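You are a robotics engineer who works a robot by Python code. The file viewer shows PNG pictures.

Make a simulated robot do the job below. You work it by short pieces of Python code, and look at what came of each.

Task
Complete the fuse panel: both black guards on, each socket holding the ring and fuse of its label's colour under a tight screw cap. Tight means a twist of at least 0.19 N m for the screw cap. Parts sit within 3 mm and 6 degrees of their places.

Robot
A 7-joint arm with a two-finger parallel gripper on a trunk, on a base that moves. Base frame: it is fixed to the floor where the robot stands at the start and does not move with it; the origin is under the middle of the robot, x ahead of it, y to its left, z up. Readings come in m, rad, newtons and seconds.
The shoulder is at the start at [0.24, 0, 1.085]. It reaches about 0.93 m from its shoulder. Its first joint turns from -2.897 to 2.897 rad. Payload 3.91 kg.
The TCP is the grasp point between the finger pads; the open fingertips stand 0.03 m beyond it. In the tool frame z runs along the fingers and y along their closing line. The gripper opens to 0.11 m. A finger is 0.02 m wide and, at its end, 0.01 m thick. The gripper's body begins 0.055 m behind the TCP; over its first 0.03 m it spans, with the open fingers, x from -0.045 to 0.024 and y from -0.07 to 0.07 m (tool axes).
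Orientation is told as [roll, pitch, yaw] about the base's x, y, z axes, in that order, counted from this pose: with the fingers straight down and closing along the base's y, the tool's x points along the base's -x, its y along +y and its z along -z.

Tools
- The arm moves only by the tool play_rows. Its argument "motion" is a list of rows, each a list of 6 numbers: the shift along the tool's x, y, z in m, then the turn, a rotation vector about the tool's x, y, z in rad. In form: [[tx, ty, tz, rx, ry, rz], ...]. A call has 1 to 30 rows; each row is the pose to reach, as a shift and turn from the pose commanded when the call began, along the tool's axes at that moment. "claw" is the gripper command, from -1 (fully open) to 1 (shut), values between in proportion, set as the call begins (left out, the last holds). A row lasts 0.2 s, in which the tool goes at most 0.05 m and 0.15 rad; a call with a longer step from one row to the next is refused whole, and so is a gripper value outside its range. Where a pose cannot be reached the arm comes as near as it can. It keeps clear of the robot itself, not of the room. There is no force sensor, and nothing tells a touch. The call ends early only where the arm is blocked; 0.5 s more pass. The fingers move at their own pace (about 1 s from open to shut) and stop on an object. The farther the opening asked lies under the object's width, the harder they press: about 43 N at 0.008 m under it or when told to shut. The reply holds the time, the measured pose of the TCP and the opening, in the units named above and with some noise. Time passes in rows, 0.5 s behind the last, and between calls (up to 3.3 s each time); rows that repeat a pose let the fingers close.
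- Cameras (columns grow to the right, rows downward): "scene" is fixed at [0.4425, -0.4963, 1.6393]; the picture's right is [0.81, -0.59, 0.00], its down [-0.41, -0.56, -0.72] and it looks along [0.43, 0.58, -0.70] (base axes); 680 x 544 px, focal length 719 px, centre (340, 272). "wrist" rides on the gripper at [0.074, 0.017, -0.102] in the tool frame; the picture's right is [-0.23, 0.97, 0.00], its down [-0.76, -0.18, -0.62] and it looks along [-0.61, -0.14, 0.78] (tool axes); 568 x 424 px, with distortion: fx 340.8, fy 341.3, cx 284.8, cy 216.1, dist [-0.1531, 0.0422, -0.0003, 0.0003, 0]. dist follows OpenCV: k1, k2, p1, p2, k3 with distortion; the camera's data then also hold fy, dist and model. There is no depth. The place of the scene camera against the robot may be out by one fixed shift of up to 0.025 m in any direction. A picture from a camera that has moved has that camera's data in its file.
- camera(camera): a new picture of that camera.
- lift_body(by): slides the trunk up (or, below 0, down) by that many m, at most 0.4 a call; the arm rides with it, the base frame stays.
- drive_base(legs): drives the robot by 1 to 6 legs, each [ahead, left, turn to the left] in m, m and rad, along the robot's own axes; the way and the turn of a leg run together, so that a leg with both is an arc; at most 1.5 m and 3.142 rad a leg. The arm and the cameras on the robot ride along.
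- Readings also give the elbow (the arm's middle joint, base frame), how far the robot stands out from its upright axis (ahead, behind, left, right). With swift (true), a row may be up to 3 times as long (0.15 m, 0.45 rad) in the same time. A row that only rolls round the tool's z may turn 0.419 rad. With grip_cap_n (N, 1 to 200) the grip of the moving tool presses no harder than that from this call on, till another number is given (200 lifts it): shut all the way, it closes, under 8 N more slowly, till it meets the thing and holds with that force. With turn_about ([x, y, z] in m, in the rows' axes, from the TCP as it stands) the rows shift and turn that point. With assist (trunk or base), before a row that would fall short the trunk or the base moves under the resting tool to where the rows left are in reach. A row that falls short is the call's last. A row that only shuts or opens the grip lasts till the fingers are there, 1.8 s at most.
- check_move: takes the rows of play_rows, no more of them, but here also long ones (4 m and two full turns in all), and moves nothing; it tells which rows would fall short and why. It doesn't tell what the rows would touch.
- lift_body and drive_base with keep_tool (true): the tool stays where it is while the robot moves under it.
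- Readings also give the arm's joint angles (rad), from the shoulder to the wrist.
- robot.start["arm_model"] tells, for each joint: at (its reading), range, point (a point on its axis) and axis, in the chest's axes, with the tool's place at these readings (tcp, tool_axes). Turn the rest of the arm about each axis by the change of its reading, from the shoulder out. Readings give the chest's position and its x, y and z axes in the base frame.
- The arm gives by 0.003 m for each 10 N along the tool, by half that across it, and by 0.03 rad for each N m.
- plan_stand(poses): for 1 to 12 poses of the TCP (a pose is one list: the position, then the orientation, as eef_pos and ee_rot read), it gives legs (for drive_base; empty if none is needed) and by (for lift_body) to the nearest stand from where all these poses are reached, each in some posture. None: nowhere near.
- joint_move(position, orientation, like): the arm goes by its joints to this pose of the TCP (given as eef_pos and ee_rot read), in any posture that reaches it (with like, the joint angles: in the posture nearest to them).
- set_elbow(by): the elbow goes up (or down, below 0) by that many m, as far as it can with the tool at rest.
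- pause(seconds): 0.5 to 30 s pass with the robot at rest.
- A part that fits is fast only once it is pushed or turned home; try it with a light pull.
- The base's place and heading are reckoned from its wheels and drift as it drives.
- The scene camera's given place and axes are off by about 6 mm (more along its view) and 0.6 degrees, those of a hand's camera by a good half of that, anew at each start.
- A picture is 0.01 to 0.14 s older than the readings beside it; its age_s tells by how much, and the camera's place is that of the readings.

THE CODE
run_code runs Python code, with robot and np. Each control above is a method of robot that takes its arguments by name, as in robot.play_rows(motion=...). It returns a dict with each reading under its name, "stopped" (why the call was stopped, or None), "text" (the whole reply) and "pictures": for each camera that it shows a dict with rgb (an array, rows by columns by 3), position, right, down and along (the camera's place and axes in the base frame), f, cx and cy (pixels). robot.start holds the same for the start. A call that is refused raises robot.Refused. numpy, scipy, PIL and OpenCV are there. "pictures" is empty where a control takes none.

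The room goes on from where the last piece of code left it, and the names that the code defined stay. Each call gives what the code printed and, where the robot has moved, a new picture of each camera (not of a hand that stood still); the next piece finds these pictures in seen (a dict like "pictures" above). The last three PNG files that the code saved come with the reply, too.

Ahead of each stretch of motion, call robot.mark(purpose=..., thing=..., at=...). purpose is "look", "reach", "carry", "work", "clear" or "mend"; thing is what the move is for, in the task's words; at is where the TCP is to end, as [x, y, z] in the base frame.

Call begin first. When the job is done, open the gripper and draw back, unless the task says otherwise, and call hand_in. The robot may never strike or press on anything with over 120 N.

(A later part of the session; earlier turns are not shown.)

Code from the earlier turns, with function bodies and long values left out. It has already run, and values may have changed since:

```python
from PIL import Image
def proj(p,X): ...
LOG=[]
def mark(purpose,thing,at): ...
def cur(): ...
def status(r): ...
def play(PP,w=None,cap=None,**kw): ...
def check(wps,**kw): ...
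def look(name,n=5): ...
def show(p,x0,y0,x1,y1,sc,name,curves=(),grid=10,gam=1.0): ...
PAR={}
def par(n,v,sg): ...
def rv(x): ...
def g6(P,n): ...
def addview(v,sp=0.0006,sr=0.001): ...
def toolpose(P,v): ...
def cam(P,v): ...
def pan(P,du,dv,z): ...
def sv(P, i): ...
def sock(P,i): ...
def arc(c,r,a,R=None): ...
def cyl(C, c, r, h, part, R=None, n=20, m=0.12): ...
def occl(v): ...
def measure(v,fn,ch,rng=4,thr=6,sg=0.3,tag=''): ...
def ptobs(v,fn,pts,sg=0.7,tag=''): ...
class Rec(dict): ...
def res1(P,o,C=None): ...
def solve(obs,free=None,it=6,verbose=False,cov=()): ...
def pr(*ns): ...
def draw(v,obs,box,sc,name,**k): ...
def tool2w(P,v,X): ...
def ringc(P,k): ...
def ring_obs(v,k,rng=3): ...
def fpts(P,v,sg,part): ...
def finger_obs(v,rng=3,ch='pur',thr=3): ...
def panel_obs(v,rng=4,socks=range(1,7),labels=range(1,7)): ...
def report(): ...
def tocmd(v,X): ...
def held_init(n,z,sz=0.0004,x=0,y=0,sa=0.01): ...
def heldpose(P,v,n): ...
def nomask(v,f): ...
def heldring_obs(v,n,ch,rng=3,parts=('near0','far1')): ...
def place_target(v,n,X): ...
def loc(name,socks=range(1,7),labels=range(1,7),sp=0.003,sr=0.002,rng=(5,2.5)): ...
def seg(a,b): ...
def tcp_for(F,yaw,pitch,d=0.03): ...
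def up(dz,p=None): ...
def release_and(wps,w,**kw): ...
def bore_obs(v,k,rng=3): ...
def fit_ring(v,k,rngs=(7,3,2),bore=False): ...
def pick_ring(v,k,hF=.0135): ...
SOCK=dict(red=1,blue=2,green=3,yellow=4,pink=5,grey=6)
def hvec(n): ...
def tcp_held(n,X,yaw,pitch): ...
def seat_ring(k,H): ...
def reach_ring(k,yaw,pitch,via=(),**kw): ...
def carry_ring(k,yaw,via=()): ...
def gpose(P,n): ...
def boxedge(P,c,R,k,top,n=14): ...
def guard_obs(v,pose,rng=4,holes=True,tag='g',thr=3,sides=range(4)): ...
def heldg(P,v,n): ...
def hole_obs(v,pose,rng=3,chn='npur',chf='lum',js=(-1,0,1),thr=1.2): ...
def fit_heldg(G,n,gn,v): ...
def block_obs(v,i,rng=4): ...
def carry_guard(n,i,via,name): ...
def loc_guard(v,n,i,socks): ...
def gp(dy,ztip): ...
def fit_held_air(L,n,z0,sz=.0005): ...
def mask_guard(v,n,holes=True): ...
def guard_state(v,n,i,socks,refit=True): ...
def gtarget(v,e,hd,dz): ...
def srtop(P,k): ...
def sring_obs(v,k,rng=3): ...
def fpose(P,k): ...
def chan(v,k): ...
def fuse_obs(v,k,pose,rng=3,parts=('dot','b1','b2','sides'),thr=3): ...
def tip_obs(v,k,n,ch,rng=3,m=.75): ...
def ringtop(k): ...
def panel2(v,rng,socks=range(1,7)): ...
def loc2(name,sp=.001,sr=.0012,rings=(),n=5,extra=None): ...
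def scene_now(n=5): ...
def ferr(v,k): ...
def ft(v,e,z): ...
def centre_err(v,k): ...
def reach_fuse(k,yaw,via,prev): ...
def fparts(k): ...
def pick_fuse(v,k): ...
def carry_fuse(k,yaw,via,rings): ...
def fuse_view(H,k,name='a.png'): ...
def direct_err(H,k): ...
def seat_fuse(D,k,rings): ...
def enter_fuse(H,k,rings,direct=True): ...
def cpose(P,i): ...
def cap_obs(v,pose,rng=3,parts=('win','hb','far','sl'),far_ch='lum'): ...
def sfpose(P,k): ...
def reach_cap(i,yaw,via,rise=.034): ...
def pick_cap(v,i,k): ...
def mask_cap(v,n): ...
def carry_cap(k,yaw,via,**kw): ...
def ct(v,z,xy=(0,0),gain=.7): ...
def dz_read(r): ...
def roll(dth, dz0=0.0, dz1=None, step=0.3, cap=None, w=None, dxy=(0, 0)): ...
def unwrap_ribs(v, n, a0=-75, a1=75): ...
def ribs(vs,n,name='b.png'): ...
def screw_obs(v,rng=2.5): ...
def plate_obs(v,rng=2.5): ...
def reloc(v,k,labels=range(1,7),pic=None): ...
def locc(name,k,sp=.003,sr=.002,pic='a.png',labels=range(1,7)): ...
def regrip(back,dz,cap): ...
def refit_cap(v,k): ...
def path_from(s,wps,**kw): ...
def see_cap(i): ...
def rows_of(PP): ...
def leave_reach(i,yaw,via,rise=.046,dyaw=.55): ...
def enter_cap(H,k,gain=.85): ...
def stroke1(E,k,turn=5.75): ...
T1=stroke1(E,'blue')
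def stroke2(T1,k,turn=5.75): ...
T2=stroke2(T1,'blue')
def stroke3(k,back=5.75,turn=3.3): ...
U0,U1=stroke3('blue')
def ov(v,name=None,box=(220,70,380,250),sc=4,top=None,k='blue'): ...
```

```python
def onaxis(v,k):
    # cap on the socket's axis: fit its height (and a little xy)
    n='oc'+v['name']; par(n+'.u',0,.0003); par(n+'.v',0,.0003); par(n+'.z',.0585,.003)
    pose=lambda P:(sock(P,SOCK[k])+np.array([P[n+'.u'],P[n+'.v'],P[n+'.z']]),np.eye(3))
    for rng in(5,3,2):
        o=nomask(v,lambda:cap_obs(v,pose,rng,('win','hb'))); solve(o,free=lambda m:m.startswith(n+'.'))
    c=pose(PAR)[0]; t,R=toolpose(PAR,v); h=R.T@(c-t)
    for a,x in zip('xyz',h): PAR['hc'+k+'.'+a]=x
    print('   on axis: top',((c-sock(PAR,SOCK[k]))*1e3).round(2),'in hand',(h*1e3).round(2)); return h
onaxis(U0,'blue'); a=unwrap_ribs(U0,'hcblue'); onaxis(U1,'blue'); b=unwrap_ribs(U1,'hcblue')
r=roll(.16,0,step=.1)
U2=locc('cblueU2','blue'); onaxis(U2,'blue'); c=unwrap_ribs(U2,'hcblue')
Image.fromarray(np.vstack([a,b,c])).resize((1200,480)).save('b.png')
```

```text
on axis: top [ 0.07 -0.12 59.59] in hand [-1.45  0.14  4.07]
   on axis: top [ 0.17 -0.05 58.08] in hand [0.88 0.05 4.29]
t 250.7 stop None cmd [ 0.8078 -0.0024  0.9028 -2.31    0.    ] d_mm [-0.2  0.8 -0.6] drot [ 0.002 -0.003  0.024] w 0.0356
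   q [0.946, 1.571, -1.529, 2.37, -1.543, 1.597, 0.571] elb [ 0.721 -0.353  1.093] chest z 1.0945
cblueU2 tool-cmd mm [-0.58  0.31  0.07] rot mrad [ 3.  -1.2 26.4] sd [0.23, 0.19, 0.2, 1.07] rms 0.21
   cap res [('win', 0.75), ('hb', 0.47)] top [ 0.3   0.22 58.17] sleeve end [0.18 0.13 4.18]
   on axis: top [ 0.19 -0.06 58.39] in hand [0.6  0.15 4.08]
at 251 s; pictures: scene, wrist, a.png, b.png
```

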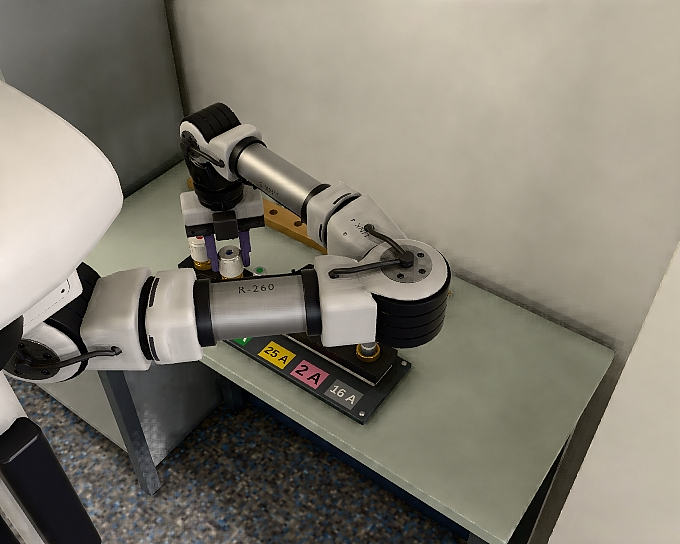

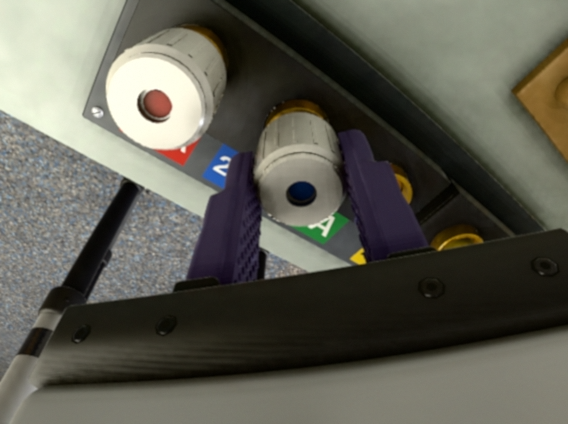

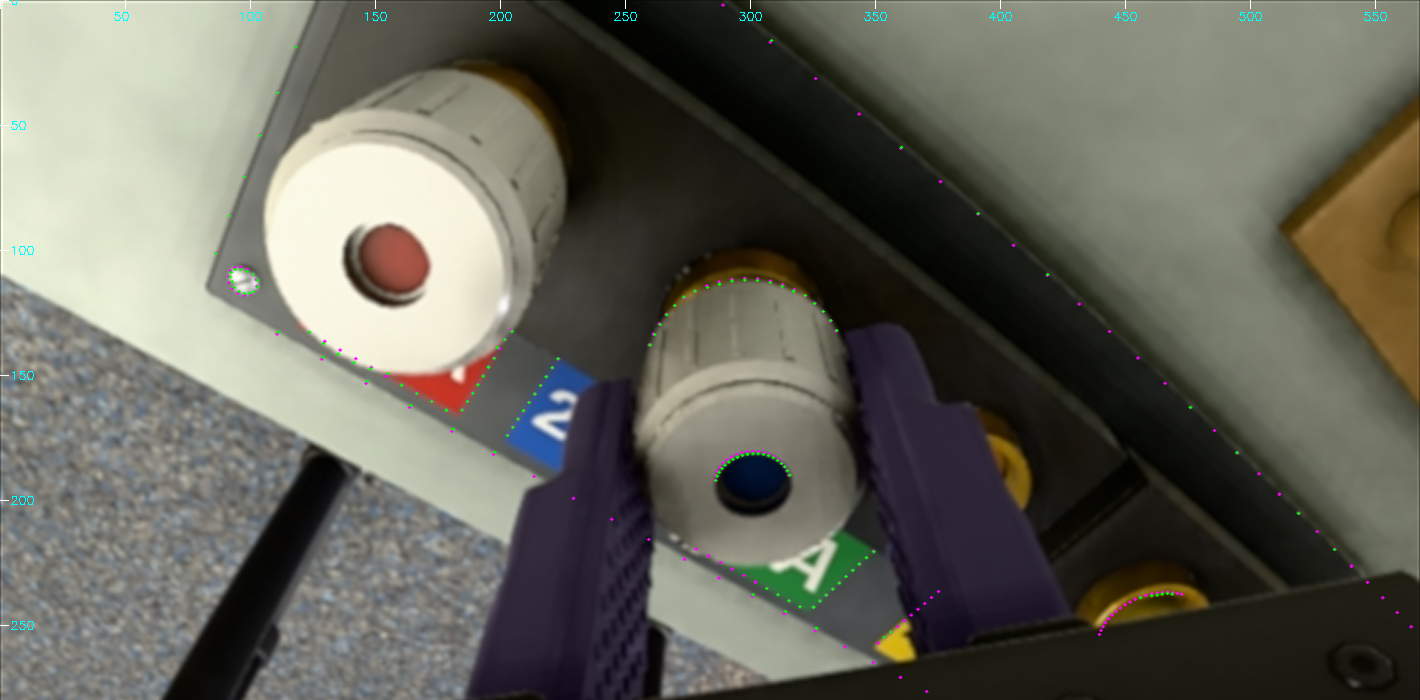

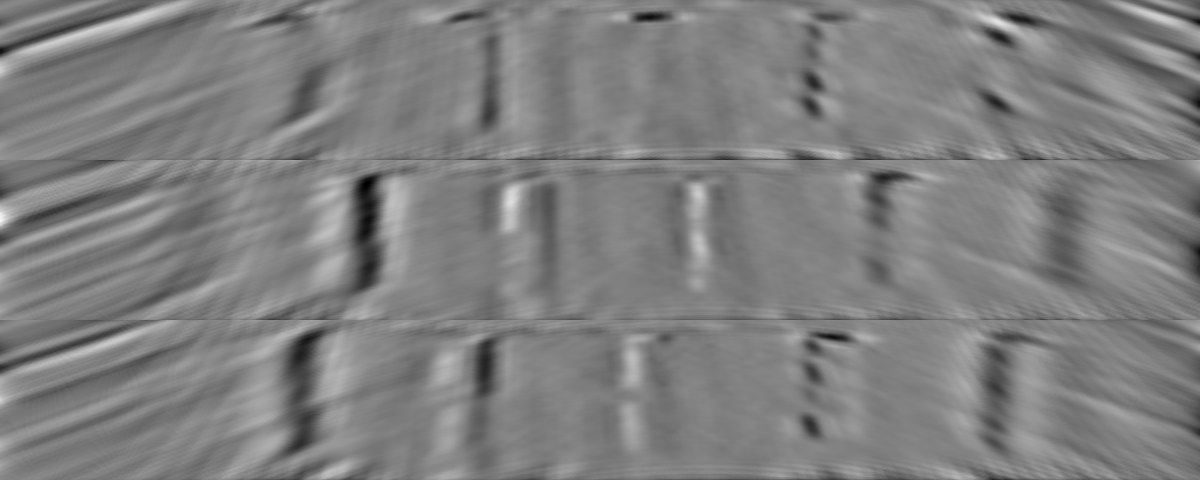

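```python
def next_cap(i,yaw,viaf=.55,zv=.948):
    s=cur(); c=cpose(PAR,i)[0]; a=s[3]+.5
    via=[[*(s[:2]+(c[:2]-s[:2])*viaf),zv,a+(yaw-.06-a)*max(viaf,.62),0]]
    PP,hv=leave_reach(i,yaw,via,dyaw=.5)
    t=robot.check_move(motion=rows_of(PP[:30]))['text']; assert 'every row' in t
    mark('clear','screw cap',up(.046)); play([cur()],w=0.045)
    mark('reach','screw cap',up(-.035,hv)); play(PP); return see_cap(i)
v=next_cap(2,-.4)
```

```text
15 rows: every row is in reach
t 251.4 stop None cmd [ 0.8078 -0.0024  0.9028 -2.31    0.    ] d_mm [-1.6 -0.7  0.1] drot [ 0.001 -0.002  0.005] w 0.0453
   q [0.949, 1.571, -1.529, 2.372, -1.543, 1.597, 0.586] elb [ 0.721 -0.353  1.098] chest z 1.0945
t 254.9 stop None cmd [ 0.9227 -0.1888  0.904  -0.4     0.    ] d_mm [ 0.1  1.1 -1.2] drot [ 0.001  0.002 -0.   ] w 0.0453
   q [1.222, 1.522, -1.504, 1.974, -1.588, 1.653, -1.99] elb [ 0.636 -0.405  1.08 ] chest z 1.0953
c2H/win n20 m-0.11 s0.08; c2H/hb n20 m-0.13 s0.12; c2H/far n16 m-0.50 s0.44
moved [ 0.58 -0.09  0.  ]
at 255 s; pictures: scene, wrist, a.png
```

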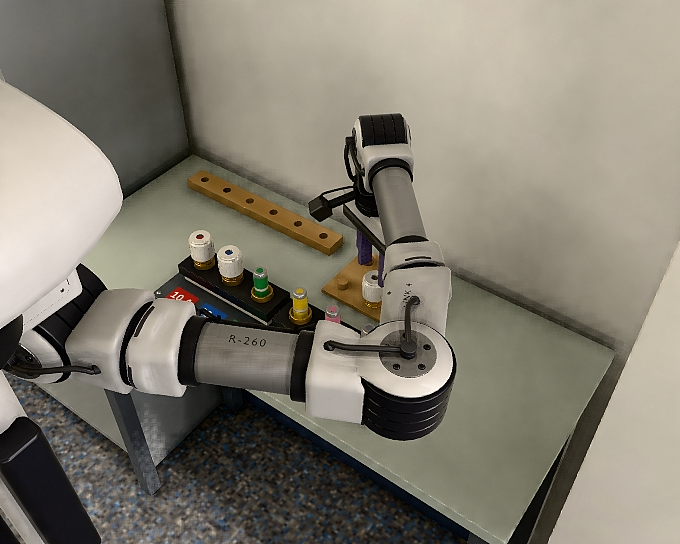

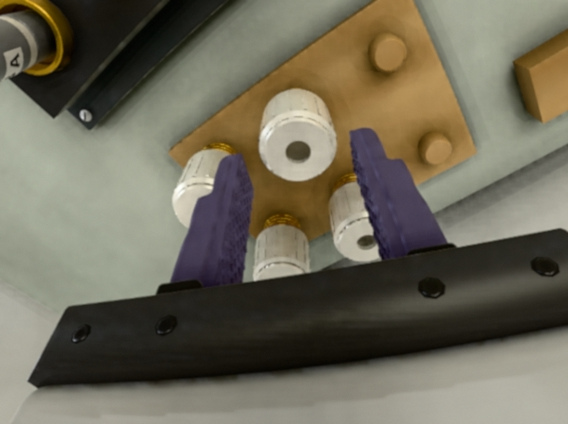

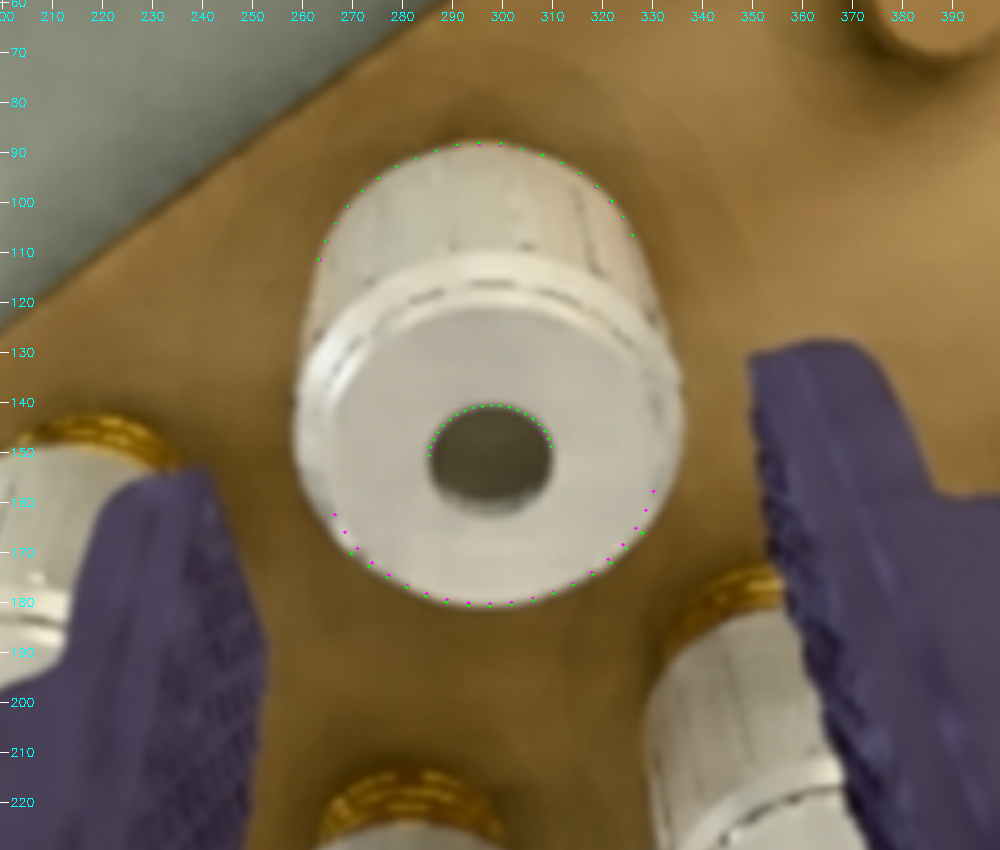

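```python
G=pick_cap(v,2,'green'); h=hvec('hcgreen'); assert abs(h[0])<.0015 and abs(h[1])<.001 and abs(h[2]-.004)<.002
H=carry_cap('green',1.0,[[.885,-.147,.972,.2,0]])
```

```text
t 256.0 stop None cmd [ 0.9234 -0.1893  0.8675 -0.4     0.    ] d_mm [ 0.1  1.5 -1.2] drot [-0.001  0.003 -0.002] w 0.0453
   q [1.223, 1.464, -1.564, 1.97, -1.665, 1.621, -1.995] elb [ 0.637 -0.407  1.056] chest z 1.0955
t 257.4 stop None cmd [ 0.9234 -0.1893  0.8675 -0.4     0.    ] d_mm [ 0.3  1.1 -0.3] drot [-0.001  0.003 -0.002] w 0.0356
   q [1.225, 1.464, -1.562, 1.97, -1.663, 1.621, -1.995] elb [ 0.636 -0.406  1.058] chest z 1.0955
c2G/win n20 m-0.07 s0.18; c2G/hb n20 m-0.01 s0.18
prior [-0.01  0.    4.  ] [-0.0007 -0.0016 -0.0024]
hcgreen.x=0.19±0.21, hcgreen.y=0.14±0.09, hcgreen.z=4.01±0.35, hcgreen.a=3.31±3.31, hcgreen.b=-2.39±3.51
13 rows: every row is in reach
t 260.7 stop None cmd [ 0.8081 -0.0615  0.9572  1.      0.    ] d_mm [-0.2 -0.1 -0.4] drot [ 0.006  0.001 -0.003] w 0.0356
   q [1.124, 1.583, -1.36, 2.375, -1.405, 1.703, -2.873] elb [ 0.666 -0.391  1.108] chest z 1.0953
["joints allow a turn about the tool's z of: [5.934, -0.175]"]
cgreenP tool-cmd mm [-0.76 -0.02 -0.47] rot mrad [ 5.4  2.9 -2.5] sd [0.28, 0.2, 0.29, 0.73] rms 0.15
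   cap res [('win', -0.09), ('hb', -0.17)] top [ -0.77  -0.   112.33] sleeve end [-0.71  0.3  58.33]
at 261 s; pictures: scene, wrist, a.png
```

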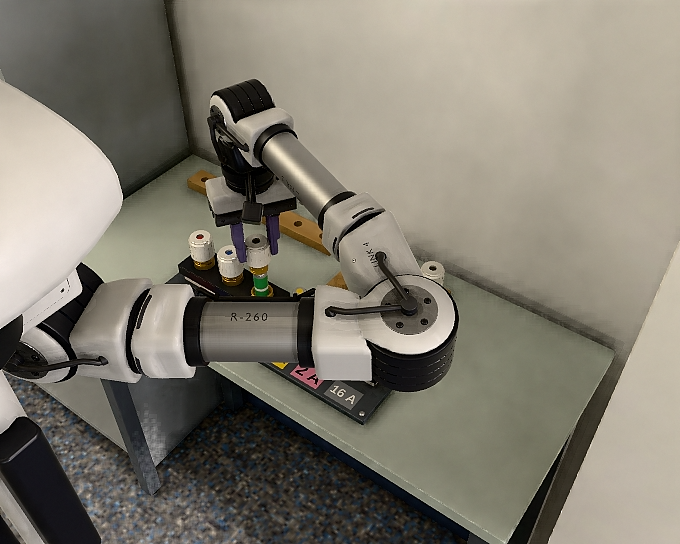

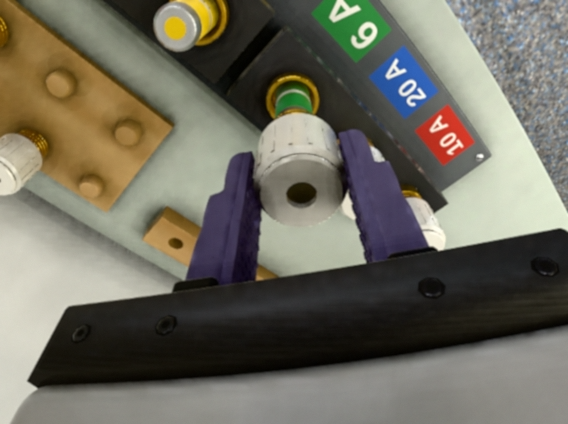

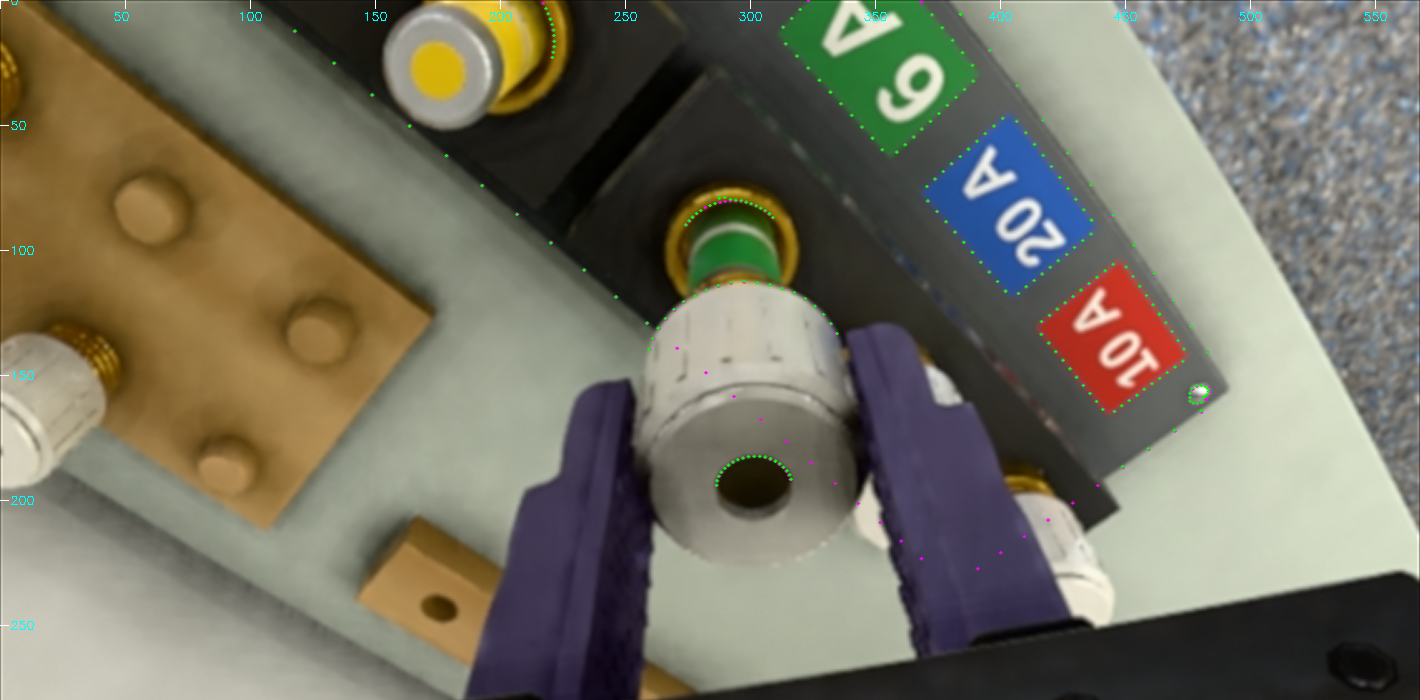

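```python
def lower_cap(H,k):
    D=enter_cap(H,k,gain=.5)
    play([ct(D,z,gain=.6) for z in(.036,.022,.0140)]); E=locc('c'+k+'E',k)
    E['zs']=[x['cmd'][2]-x['bot'][2] for x in(H,D)]; print(np.round(E['zs'],4),E['cmd'][2]-E['bot'][2])
    return E
E=lower_cap(H,'green')
```

```text
t 261.5 stop None cmd [ 0.8083 -0.0618  0.9458  1.      0.    ] d_mm [-0.6  0.5  0.4] drot [ 0.006  0.001 -0.005] w 0.0356
   q [1.127, 1.571, -1.393, 2.381, -1.438, 1.689, -2.876] elb [ 0.668 -0.392  1.098] chest z 1.0952
cgreenD tool-cmd mm [-0.47 -0.46 -0.97] rot mrad [ 5.7  2.7 -4.1] sd [0.26, 0.18, 0.27, 0.71] rms 0.15
   cap res [('win', -0.03), ('hb', -0.13)] top [ -0.28  -0.73 100.49] sleeve end [-0.2  -0.41 46.49]
t 262.5 stop None cmd [ 0.8084 -0.0615  0.9133  1.      0.    ] d_mm [-0.3  0.  -0.2] drot [ 0.006  0.001 -0.005] w 0.0356
   q [1.133, 1.536, -1.482, 2.389, -1.525, 1.655, -2.88] elb [ 0.665 -0.391  1.088] chest z 1.0952
cgreenE tool-cmd mm [ 0.17 -0.45  0.02] rot mrad [ 5.8  2.2 -4.4] sd [0.2, 0.13, 0.22, 0.64] rms 0.12
   cap res [('win', -0.05), ('hb', -0.08)] top [ 0.49 -0.48 68.99] sleeve end [ 0.59 -0.15 14.99]
[0.8988 0.8993] 0.8983460135862384
at 262 s; pictures: scene, wrist, a.png
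```

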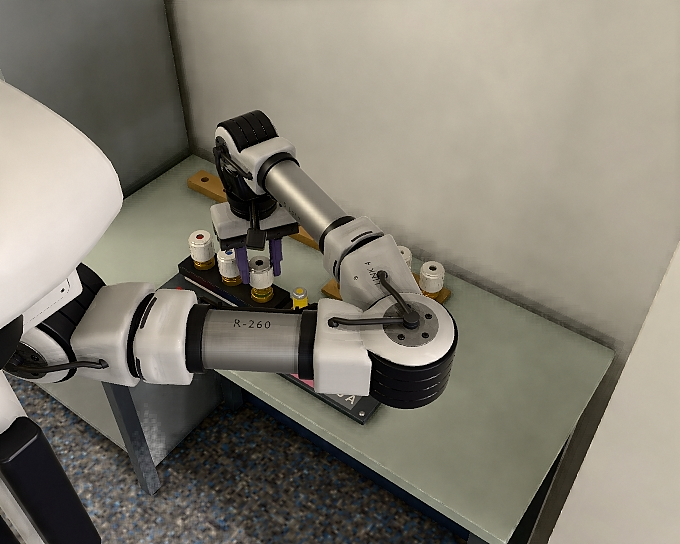

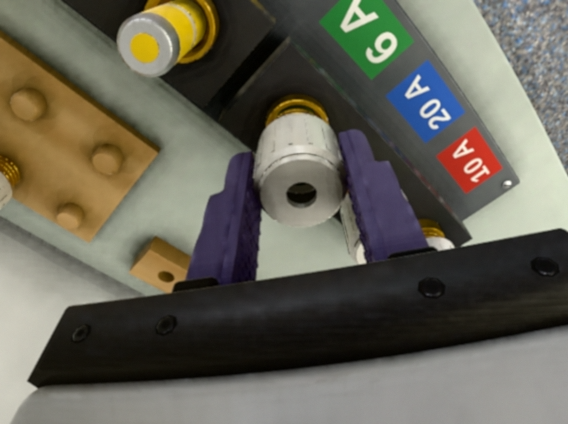

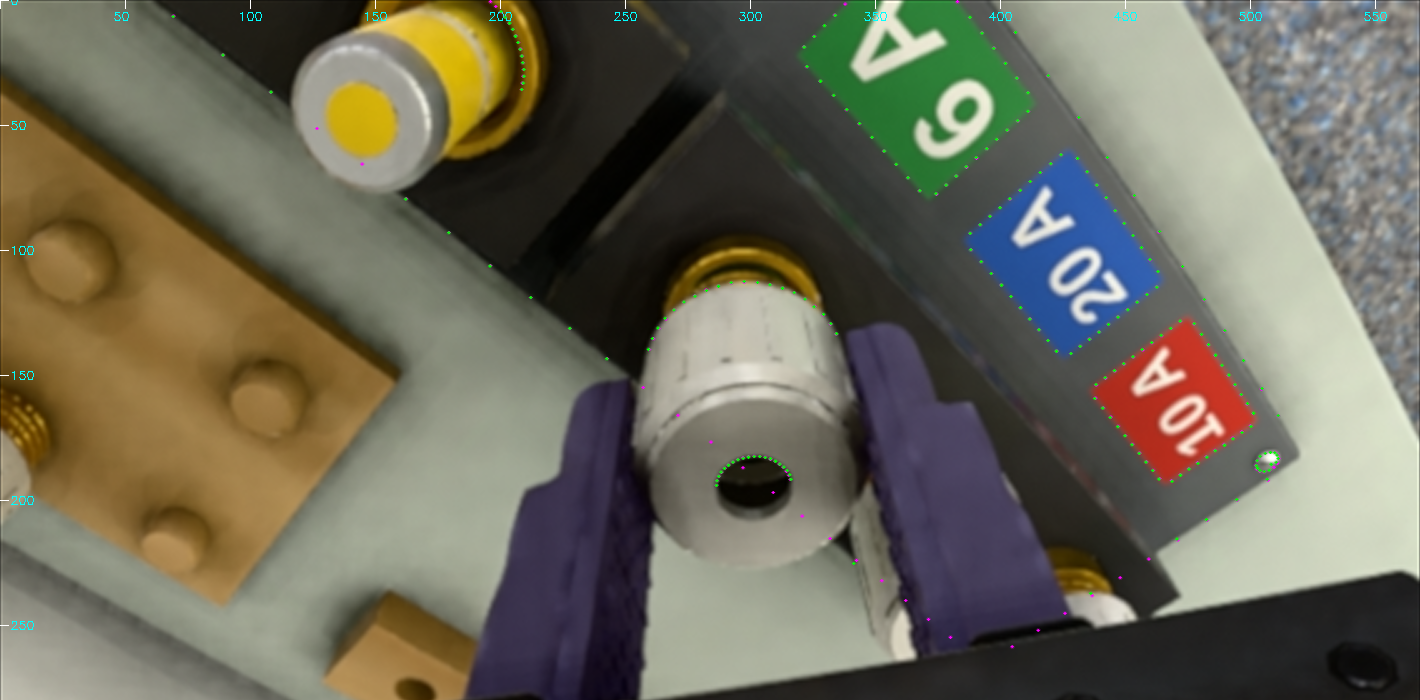

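```python
def stroke2(T1,k,turn=5.75):
    un=float(np.clip(T1['z0']+T1['bot'][2]-cur()[2]-.0005,0,.003)); print('unload',un)
    regrip(turn,un,18)
    roll(turn,0,-.003)
    T=locc('c'+k+'T2',k); onaxis(T,k); return T
T1=stroke1(E,'green'); assert .0615<T1['top'][2]<.064 and abs(T1['drot'][2])<.012
T2=stroke2(T1,'green')
```

```text
t 263.0 stop None cmd [ 0.8081 -0.0614  0.9076  1.      0.    ] d_mm [ 0.8 -0.7  2.6] drot [ 0.004 -0.    -0.005] w 0.0356
   q [1.134, 1.531, -1.491, 2.391, -1.536, 1.649, -2.88] elb [ 0.662 -0.39   1.085] chest z 1.0955
t 267.8 stop None cmd [ 0.8081 -0.0614  0.9047 -4.75    0.    ] d_mm [ 1.5 -0.   2.3] drot [0.001 0.002 0.004] w 0.0357
   q [1.136, 1.677, -1.545, 2.391, -1.478, 1.511, 2.855] elb [ 0.663 -0.393  1.131] chest z 1.0904
cgreenT1 tool-cmd mm [ 0.07 -0.1   2.19] rot mrad [0.8 2.4 4.9] sd [0.21, 0.18, 0.29, 0.96] rms 0.20
   cap res [('win', 0.23), ('hb', -0.25)] top [ 0.1  -0.15 62.56] sleeve end [0.16 0.01 8.56]
unload 0.002163709835919237
t 268.5 stop None cmd [ 0.8081 -0.0614  0.9069 -4.75    0.    ] d_mm [ 1.1  0.2 -1.5] drot [0.    0.001 0.002] w 0.0438
   q [1.138, 1.677, -1.546, 2.391, -1.48, 1.51, 2.862] elb [ 0.663 -0.393  1.131] chest z 1.0903
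t 272.3 stop None cmd [ 0.8081 -0.0614  0.9069  1.      0.    ] d_mm [ 0.7 -0.1 -1.1] drot [0.002 0.003 0.006] w 0.0438
   q [1.134, 1.55, -1.492, 2.393, -1.525, 1.639, -2.885] elb [ 0.667 -0.393  1.082] chest z 1.089
t 273.4 stop None cmd [ 0.8081 -0.0614  0.9069  1.      0.    ] d_mm [ 0.9 -0.3 -1.1] drot [0.002 0.003 0.006] w 0.0358
   q [1.134, 1.55, -1.492, 2.391, -1.525, 1.637, -2.885] elb [ 0.667 -0.392  1.085] chest z 1.089
t 278.2 stop None cmd [ 0.8081 -0.0614  0.9039 -4.75    0.    ] d_mm [-1.1 -0.1 -1.1] drot [-0.001  0.001 -0.004] w 0.0358
   q [1.136, 1.656, -1.557, 2.393, -1.499, 1.518, 2.869] elb [ 0.664 -0.392  1.124] chest z 1.0936
cgreenT2 tool-cmd mm [-0.04 -0.44 -0.53] rot mrad [-0.6  2.4 -5.9] sd [0.2, 0.18, 0.27, 0.93] rms 0.17
   cap res [('win', 1.59), ('hb', 1.16)] top [-0.01 -0.5  59.01] sleeve end [ 0.05 -0.41  5.01]
   on axis: top [ 0.04 -0.18 59.85] in hand [-0.12  0.11  3.16]
at 278 s; pictures: scene, wrist, a.png
```

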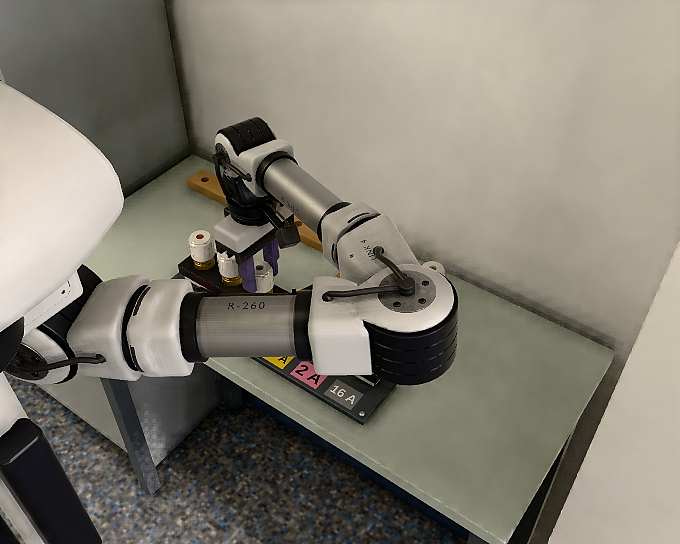

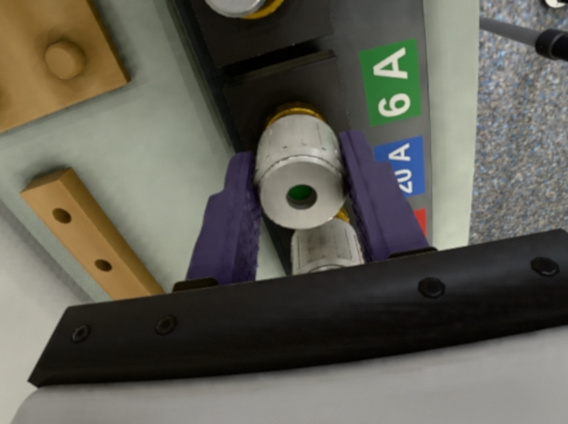

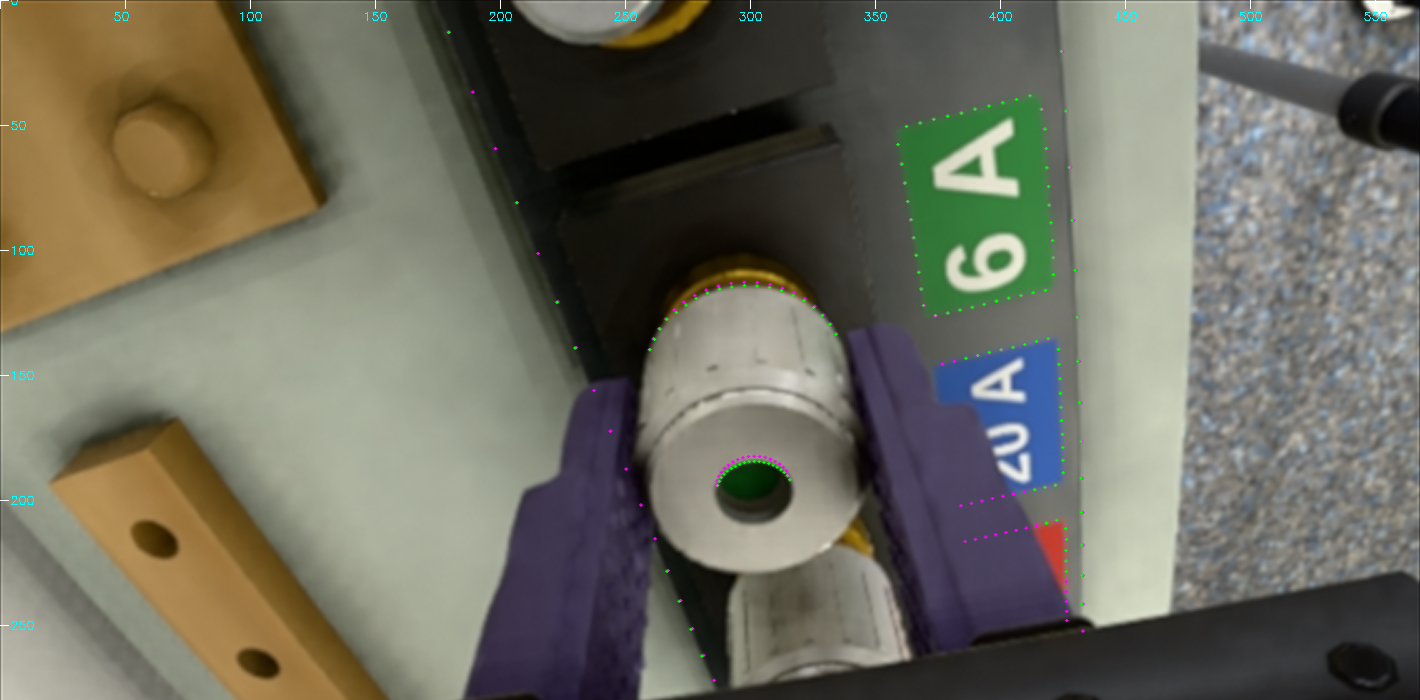

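```python
def stroke3(k,back=5.75,turn=3.12):
    regrip(back,0.,30)
    A=look('c'+k+'U0'); addview(A,sp=.003,sr=.002); mask_cap(A,'hc'+k); reloc(A,k); onaxis(A,k); a=unwrap_ribs(A,'hc'+k)
    r=roll(turn,0,-.0015,step=.25)
    T=locc('c'+k+'U1',k); onaxis(T,k); b=unwrap_ribs(T,'hc'+k)
    global RB; RB=[a,b]; Image.fromarray(np.vstack(RB)).resize((1200,320)).save('b.png'); return A,T
def more(k,d,tag):
    roll(d,0,step=.1); T=locc('c'+k+tag,k); onaxis(T,k); RB.append(unwrap_ribs(T,'hc'+k))
    Image.fromarray(np.vstack(RB)).resize((1200,160*len(RB))).save('b.png'); return T
U0,U1=stroke3('green')
```

```text
t 278.9 stop None cmd [ 0.8081 -0.0614  0.9039 -4.75    0.    ] d_mm [-0.4  1.1 -1.6] drot [ 0.     0.001 -0.   ] w 0.0441
   q [1.134, 1.656, -1.557, 2.395, -1.499, 1.518, 2.868] elb [ 0.664 -0.392  1.124] chest z 1.0936
t 282.7 stop None cmd [ 0.8081 -0.0614  0.9039  1.      0.    ] d_mm [-1.8  0.8 -1. ] drot [ 0.003 -0.001  0.004] w 0.0441
   q [1.136, 1.55, -1.499, 2.395, -1.532, 1.632, -2.885] elb [ 0.666 -0.391  1.081] chest z 1.0881
t 283.4 stop None cmd [ 0.8081 -0.0614  0.9039  1.      0.    ] d_mm [-1.4  0.6 -1. ] drot [ 0.003 -0.001  0.004] w 0.0356
   q [1.136, 1.55, -1.499, 2.395, -1.532, 1.63, -2.887] elb [ 0.666 -0.391  1.081] chest z 1.0881
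cgreenU0 tool-cmd mm [-0.19 -0.56 -0.4 ] rot mrad [ 4.4 -0.2  4.1] sd [0.18, 0.11, 0.2, 0.61] rms 0.14
   cap res [('win', -0.01), ('hb', -0.4)] top [-0.02 -0.26 59.99] sleeve end [ 0.2  -0.01  5.99]
   on axis: top [-0.01 -0.19 59.83] in hand [-0.19  0.13  3.32]
t 286.9 stop None cmd [ 0.8081 -0.0614  0.9024 -2.12    0.    ] d_mm [ 0.3  0.4 -0.8] drot [-0.003 -0.001  0.02 ] w 0.0355
   q [1.133, 1.573, -1.534, 2.395, -1.543, 1.595, 0.223] elb [ 0.667 -0.393  1.095] chest z 1.0952
cgreenU1 tool-cmd mm [ 0.39  0.12 -0.26] rot mrad [-1.3  1.8 18.2] sd [0.19, 0.16, 0.15, 0.82] rms 0.17
   cap res [('win', -0.25), ('hb', -0.35)] top [ 0.59  0.02 58.47] sleeve end [ 0.28 -0.07  4.47]
   on axis: top [ 0.46 -0.08 58.02] in hand [-0.33  0.07  3.76]
at 287 s; pictures: scene, wrist, a.png, b.png
```

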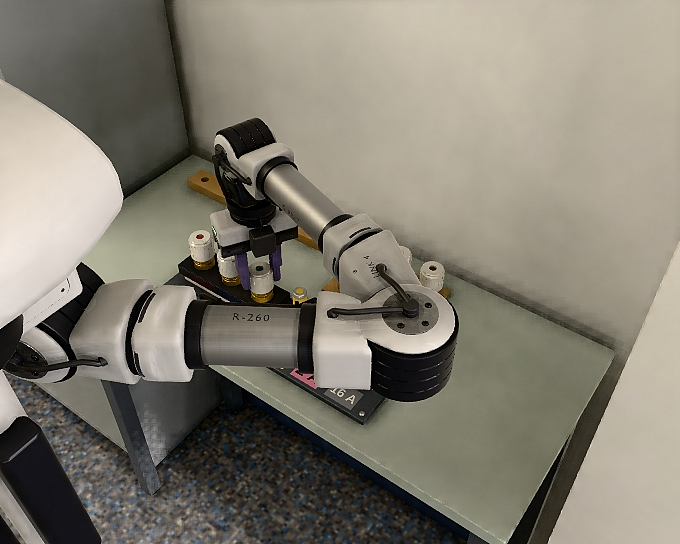

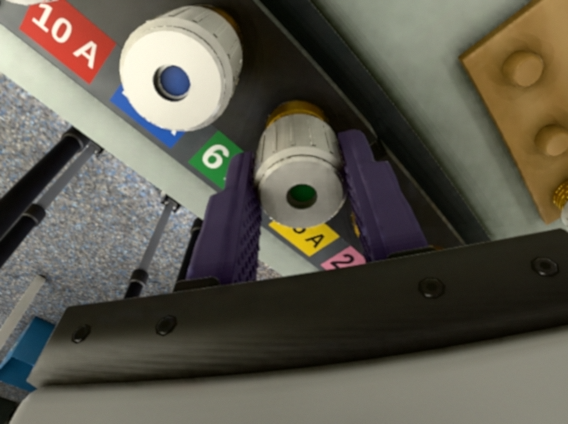

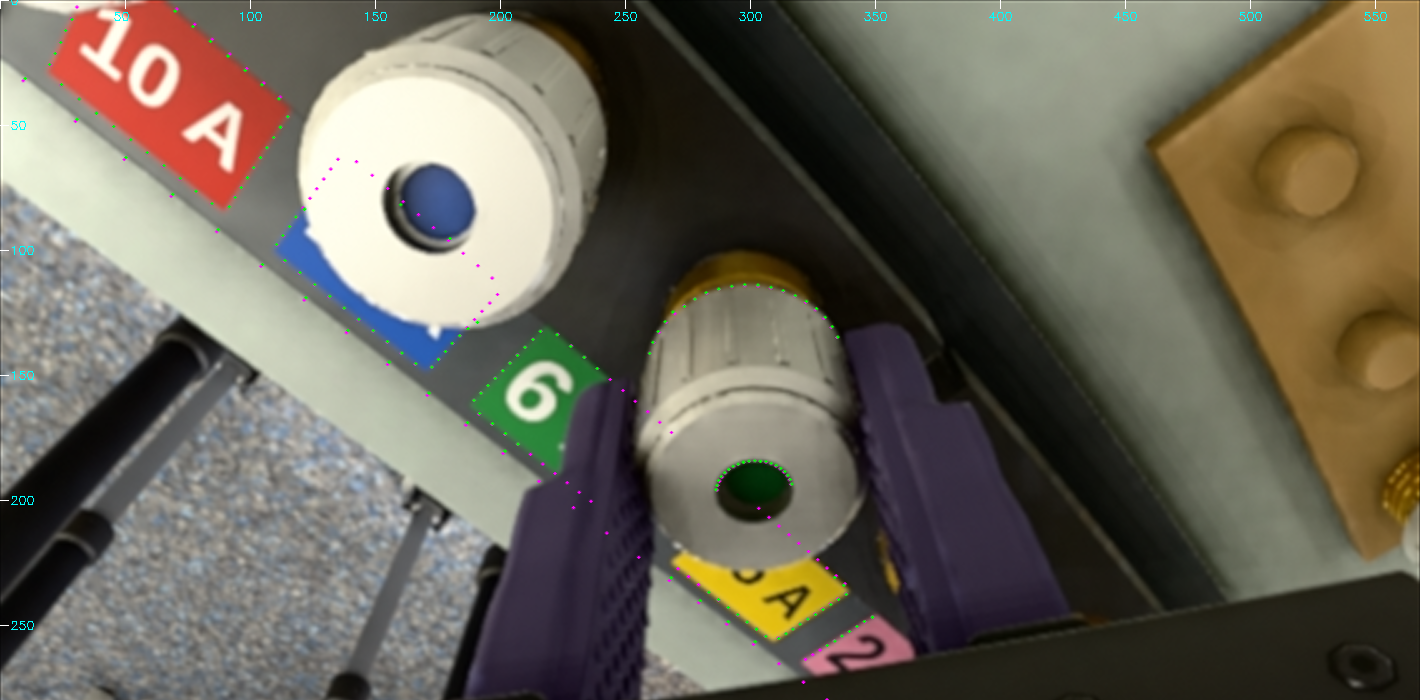

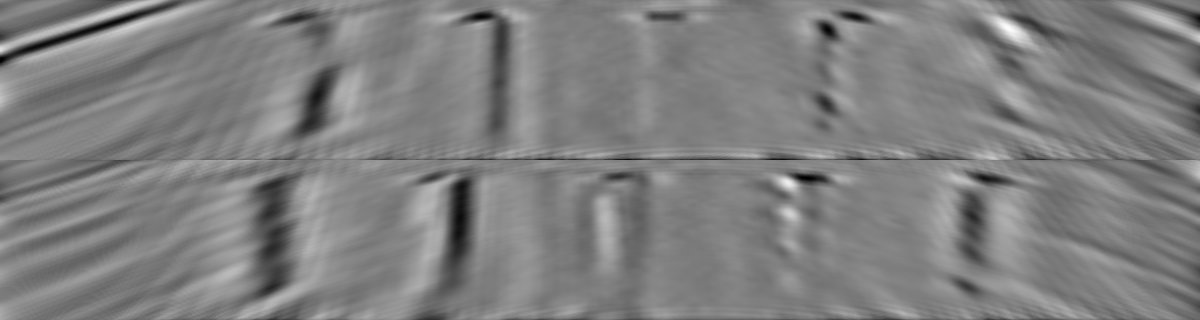

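```python
v=next_cap(5,0.,viaf=.5)
```

```text
16 rows: every row is in reach
t 287.7 stop None cmd [ 0.8081 -0.0614  0.9024 -2.12    0.    ] d_mm [ 0.3  0.4 -0.8] drot [-0.003 -0.001  0.002] w 0.0452
   q [1.133, 1.573, -1.534, 2.395, -1.543, 1.595, 0.237] elb [ 0.662 -0.392  1.098] chest z 1.0952
t 291.3 stop None cmd [ 0.9924 -0.1894  0.904   0.      0.    ] d_mm [-0.1  0.2 -0.9] drot [ 0.001  0.006 -0.   ] w 0.0452
   q [1.063, 1.522, -1.492, 1.719, -1.604, 1.66, -2.487] elb [ 0.685 -0.379  1.078] chest z 1.0928
c5H/win n20 m-0.02 s0.15; c5H/hb n20 m-0.23 s0.13; c5H/far n19 m-0.64 s0.51
moved [ 1.73 -0.19  0.  ]
at 291 s; pictures: scene, wrist, a.png
```

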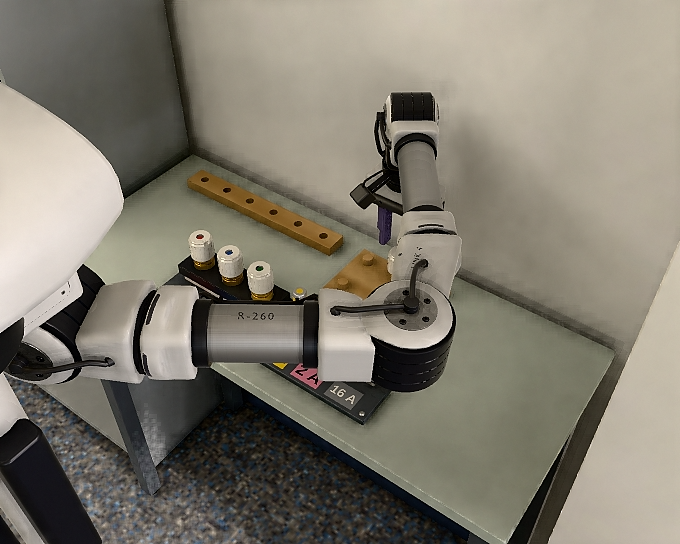

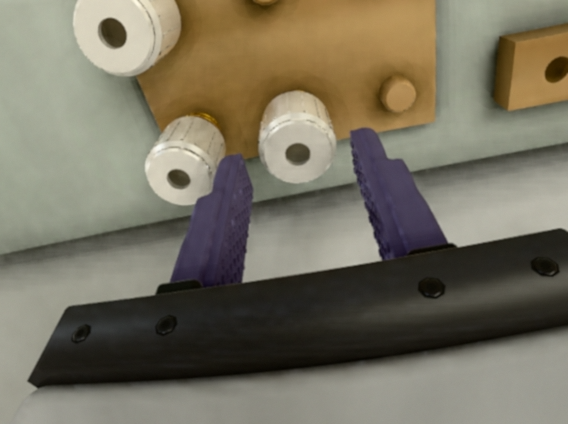

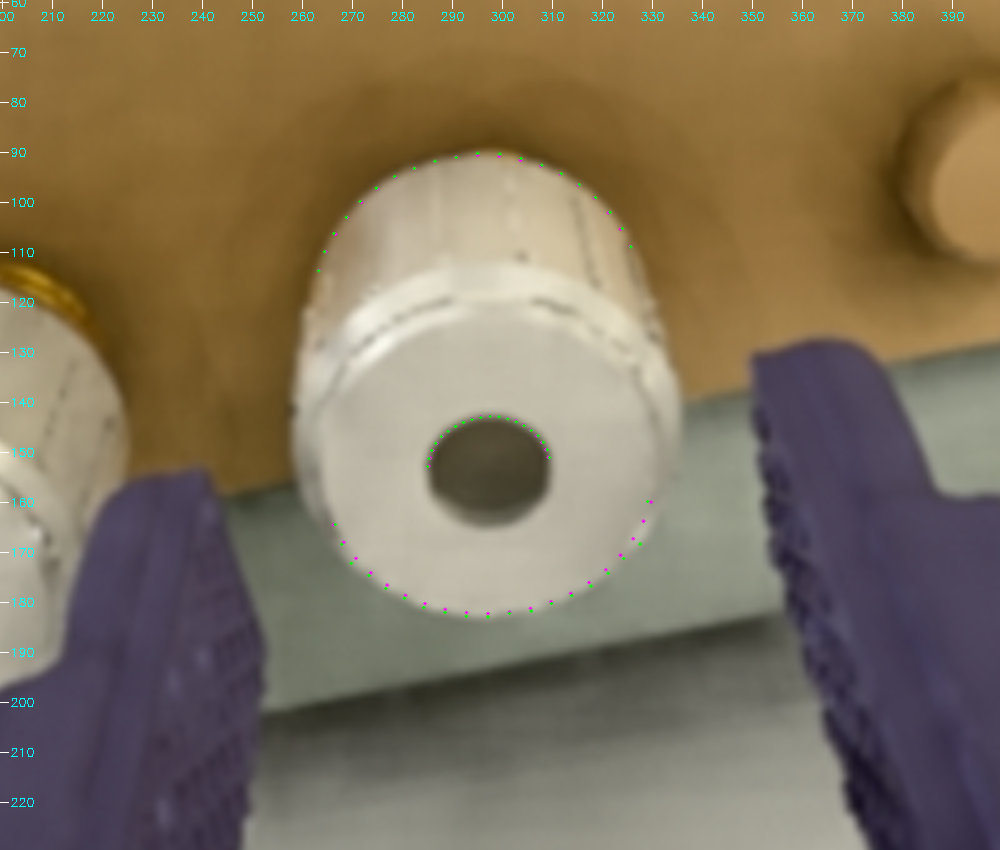

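```python
G=pick_cap(v,5,'yellow'); h=hvec('hcyellow'); assert abs(h[0])<.0015 and abs(h[1])<.001 and abs(h[2]-.004)<.002
H=carry_cap('yellow',.78,[[.94,-.174,.972,.22,0]])
```

```text
t 292.3 stop None cmd [ 0.994  -0.1898  0.8676  0.      0.    ] d_mm [-0.8  1.  -0.7] drot [ 0.002  0.003 -0.003] w 0.0452
   q [1.063, 1.487, -1.534, 1.71, -1.646, 1.621, -2.491] elb [ 0.685 -0.378  1.057] chest z 1.085
t 294.1 stop None cmd [ 0.994  -0.1898  0.8676  0.      0.    ] d_mm [-0.9  1.1 -1. ] drot [-0.001  0.003  0.004] w 0.0361
   q [1.063, 1.487, -1.534, 1.71, -1.646, 1.621, -2.499] elb [ 0.685 -0.378  1.057] chest z 1.085
c5G/win n20 m-0.06 s0.15; c5G/hb n20 m-0.01 s0.17
prior [-0.01  0.    4.  ] [-0.0002 -0.0036  0.0043]
hcyellow.x=0.50±0.21, hcyellow.y=0.08±0.08, hcyellow.z=3.99±0.35, hcyellow.a=0.04±3.27, hcyellow.b=-4.35±3.50
9 rows: every row is in reach
t 296.7 stop None cmd [ 0.8088 -0.1351  0.9571  0.78    0.    ] d_mm [-1.4 -0.1 -0.9] drot [ 0.005 -0.001 -0.   ] w 0.0361
   q [1.335, 1.58, -1.344, 2.358, -1.4, 1.721, -2.883] elb [ 0.602 -0.42   1.099] chest z 1.0892
["joints allow a turn about the tool's z of: [3.665, 0.0]"]
cyellowP tool-cmd mm [-0.39  0.09 -0.66] rot mrad [ 5.4 -0.4 -0.4] sd [0.27, 0.15, 0.27, 0.53] rms 0.14
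   cap res [('win', 0.01), ('hb', -0.14)] top [ -0.38   0.12 112.14] sleeve end [-0.2   0.57 58.14]
at 297 s; pictures: scene, wrist, a.png
```

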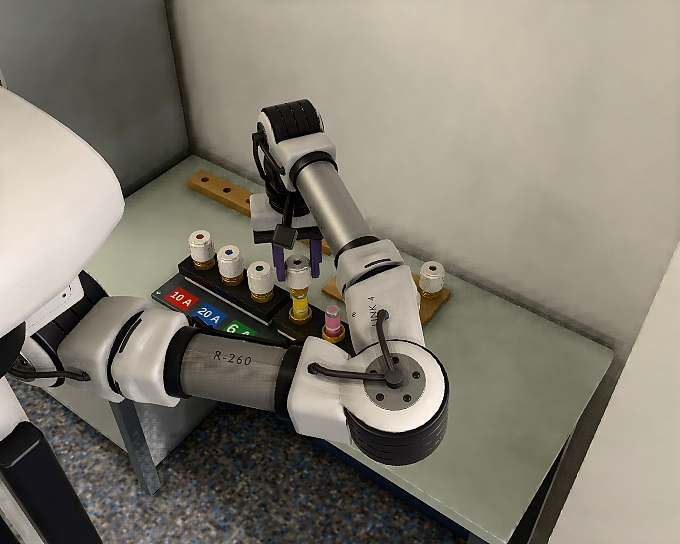

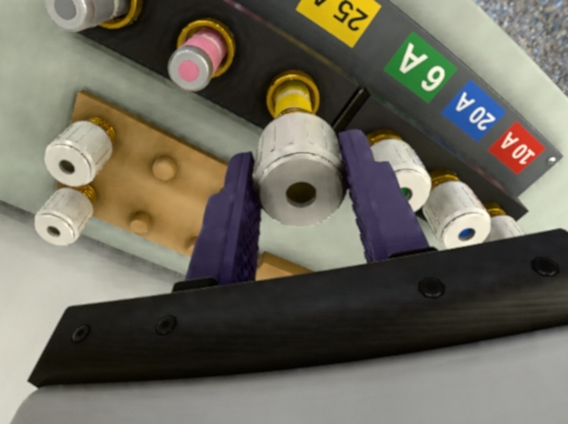

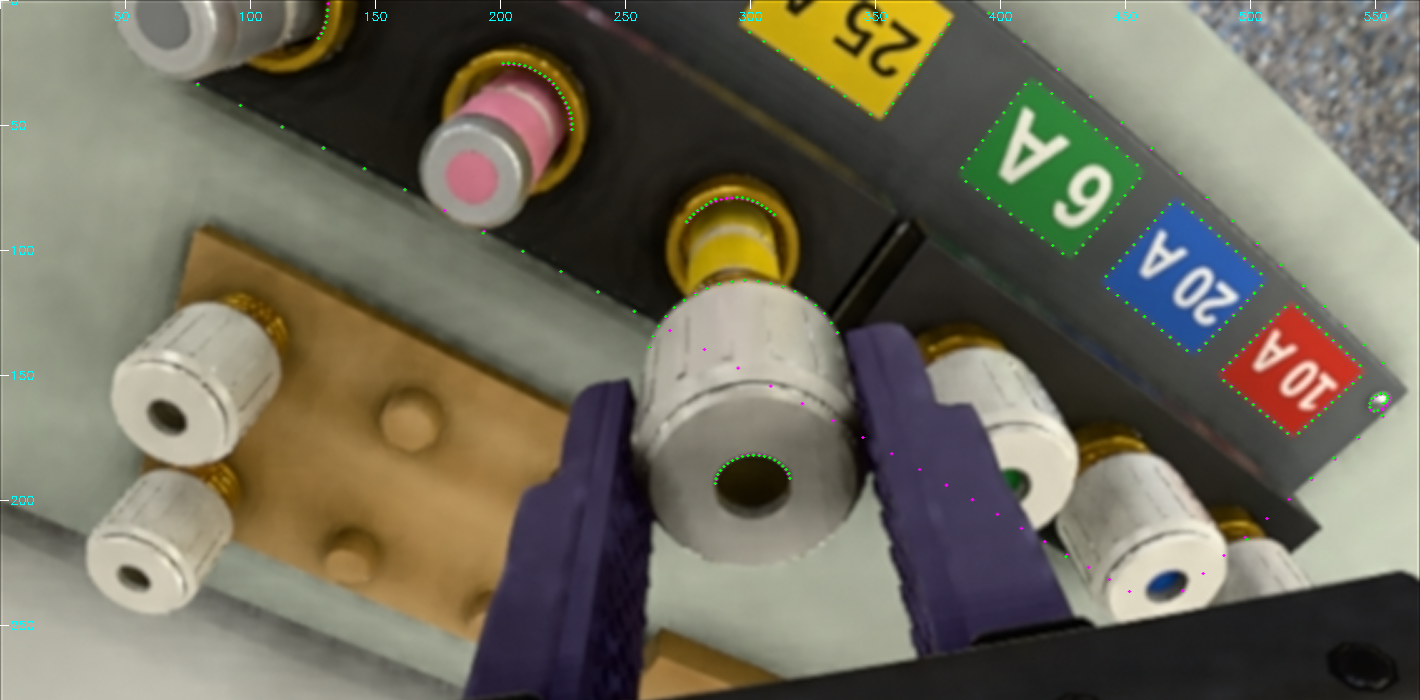

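```python
def chk_stroke(p,yaw0,turn,n=20):
    PP=[np.r_[p,yaw0-turn*j/n,0] for j in range(n+1)]
    return robot.check_move(motion=rows_of(PP))['text']
for z in(.957,.907):
    print(chk_stroke([.8088,-.1351,z],.75,5.7))
print(LOG[-1]['text'])
```

```text
every row is in reach
every row is in reach
clock: 296.7
eef_pos: [0.8099, 0.1192, 0.9562]
ee_rot: [0.003, -0.004, 1.092]
grip_width: 0.0361
joint angles: [1.335, 1.58, -1.344, 2.358, -1.4, 1.721, -2.883]
elbow: [0.7022, -0.2149, 1.0989]
joints allow a turn about the tool's z of: [3.665, 0.0]
trunk travel left (down, up): [-0.601, 0.081]
robot x, y, heading: [0.2556, -0.0025, 0.311]
stands out: [0.625, 0.34, 0.34, 0.409]
chest position: [0.387, 0.0379, 1.0892]
chest axes: [[0.9513, 0.3082, 0.0], [-0.3082, 0.9513, 0.0], [0.0, 0.0, 1.0]]
at 297 s; pictures: scene, wrist
```

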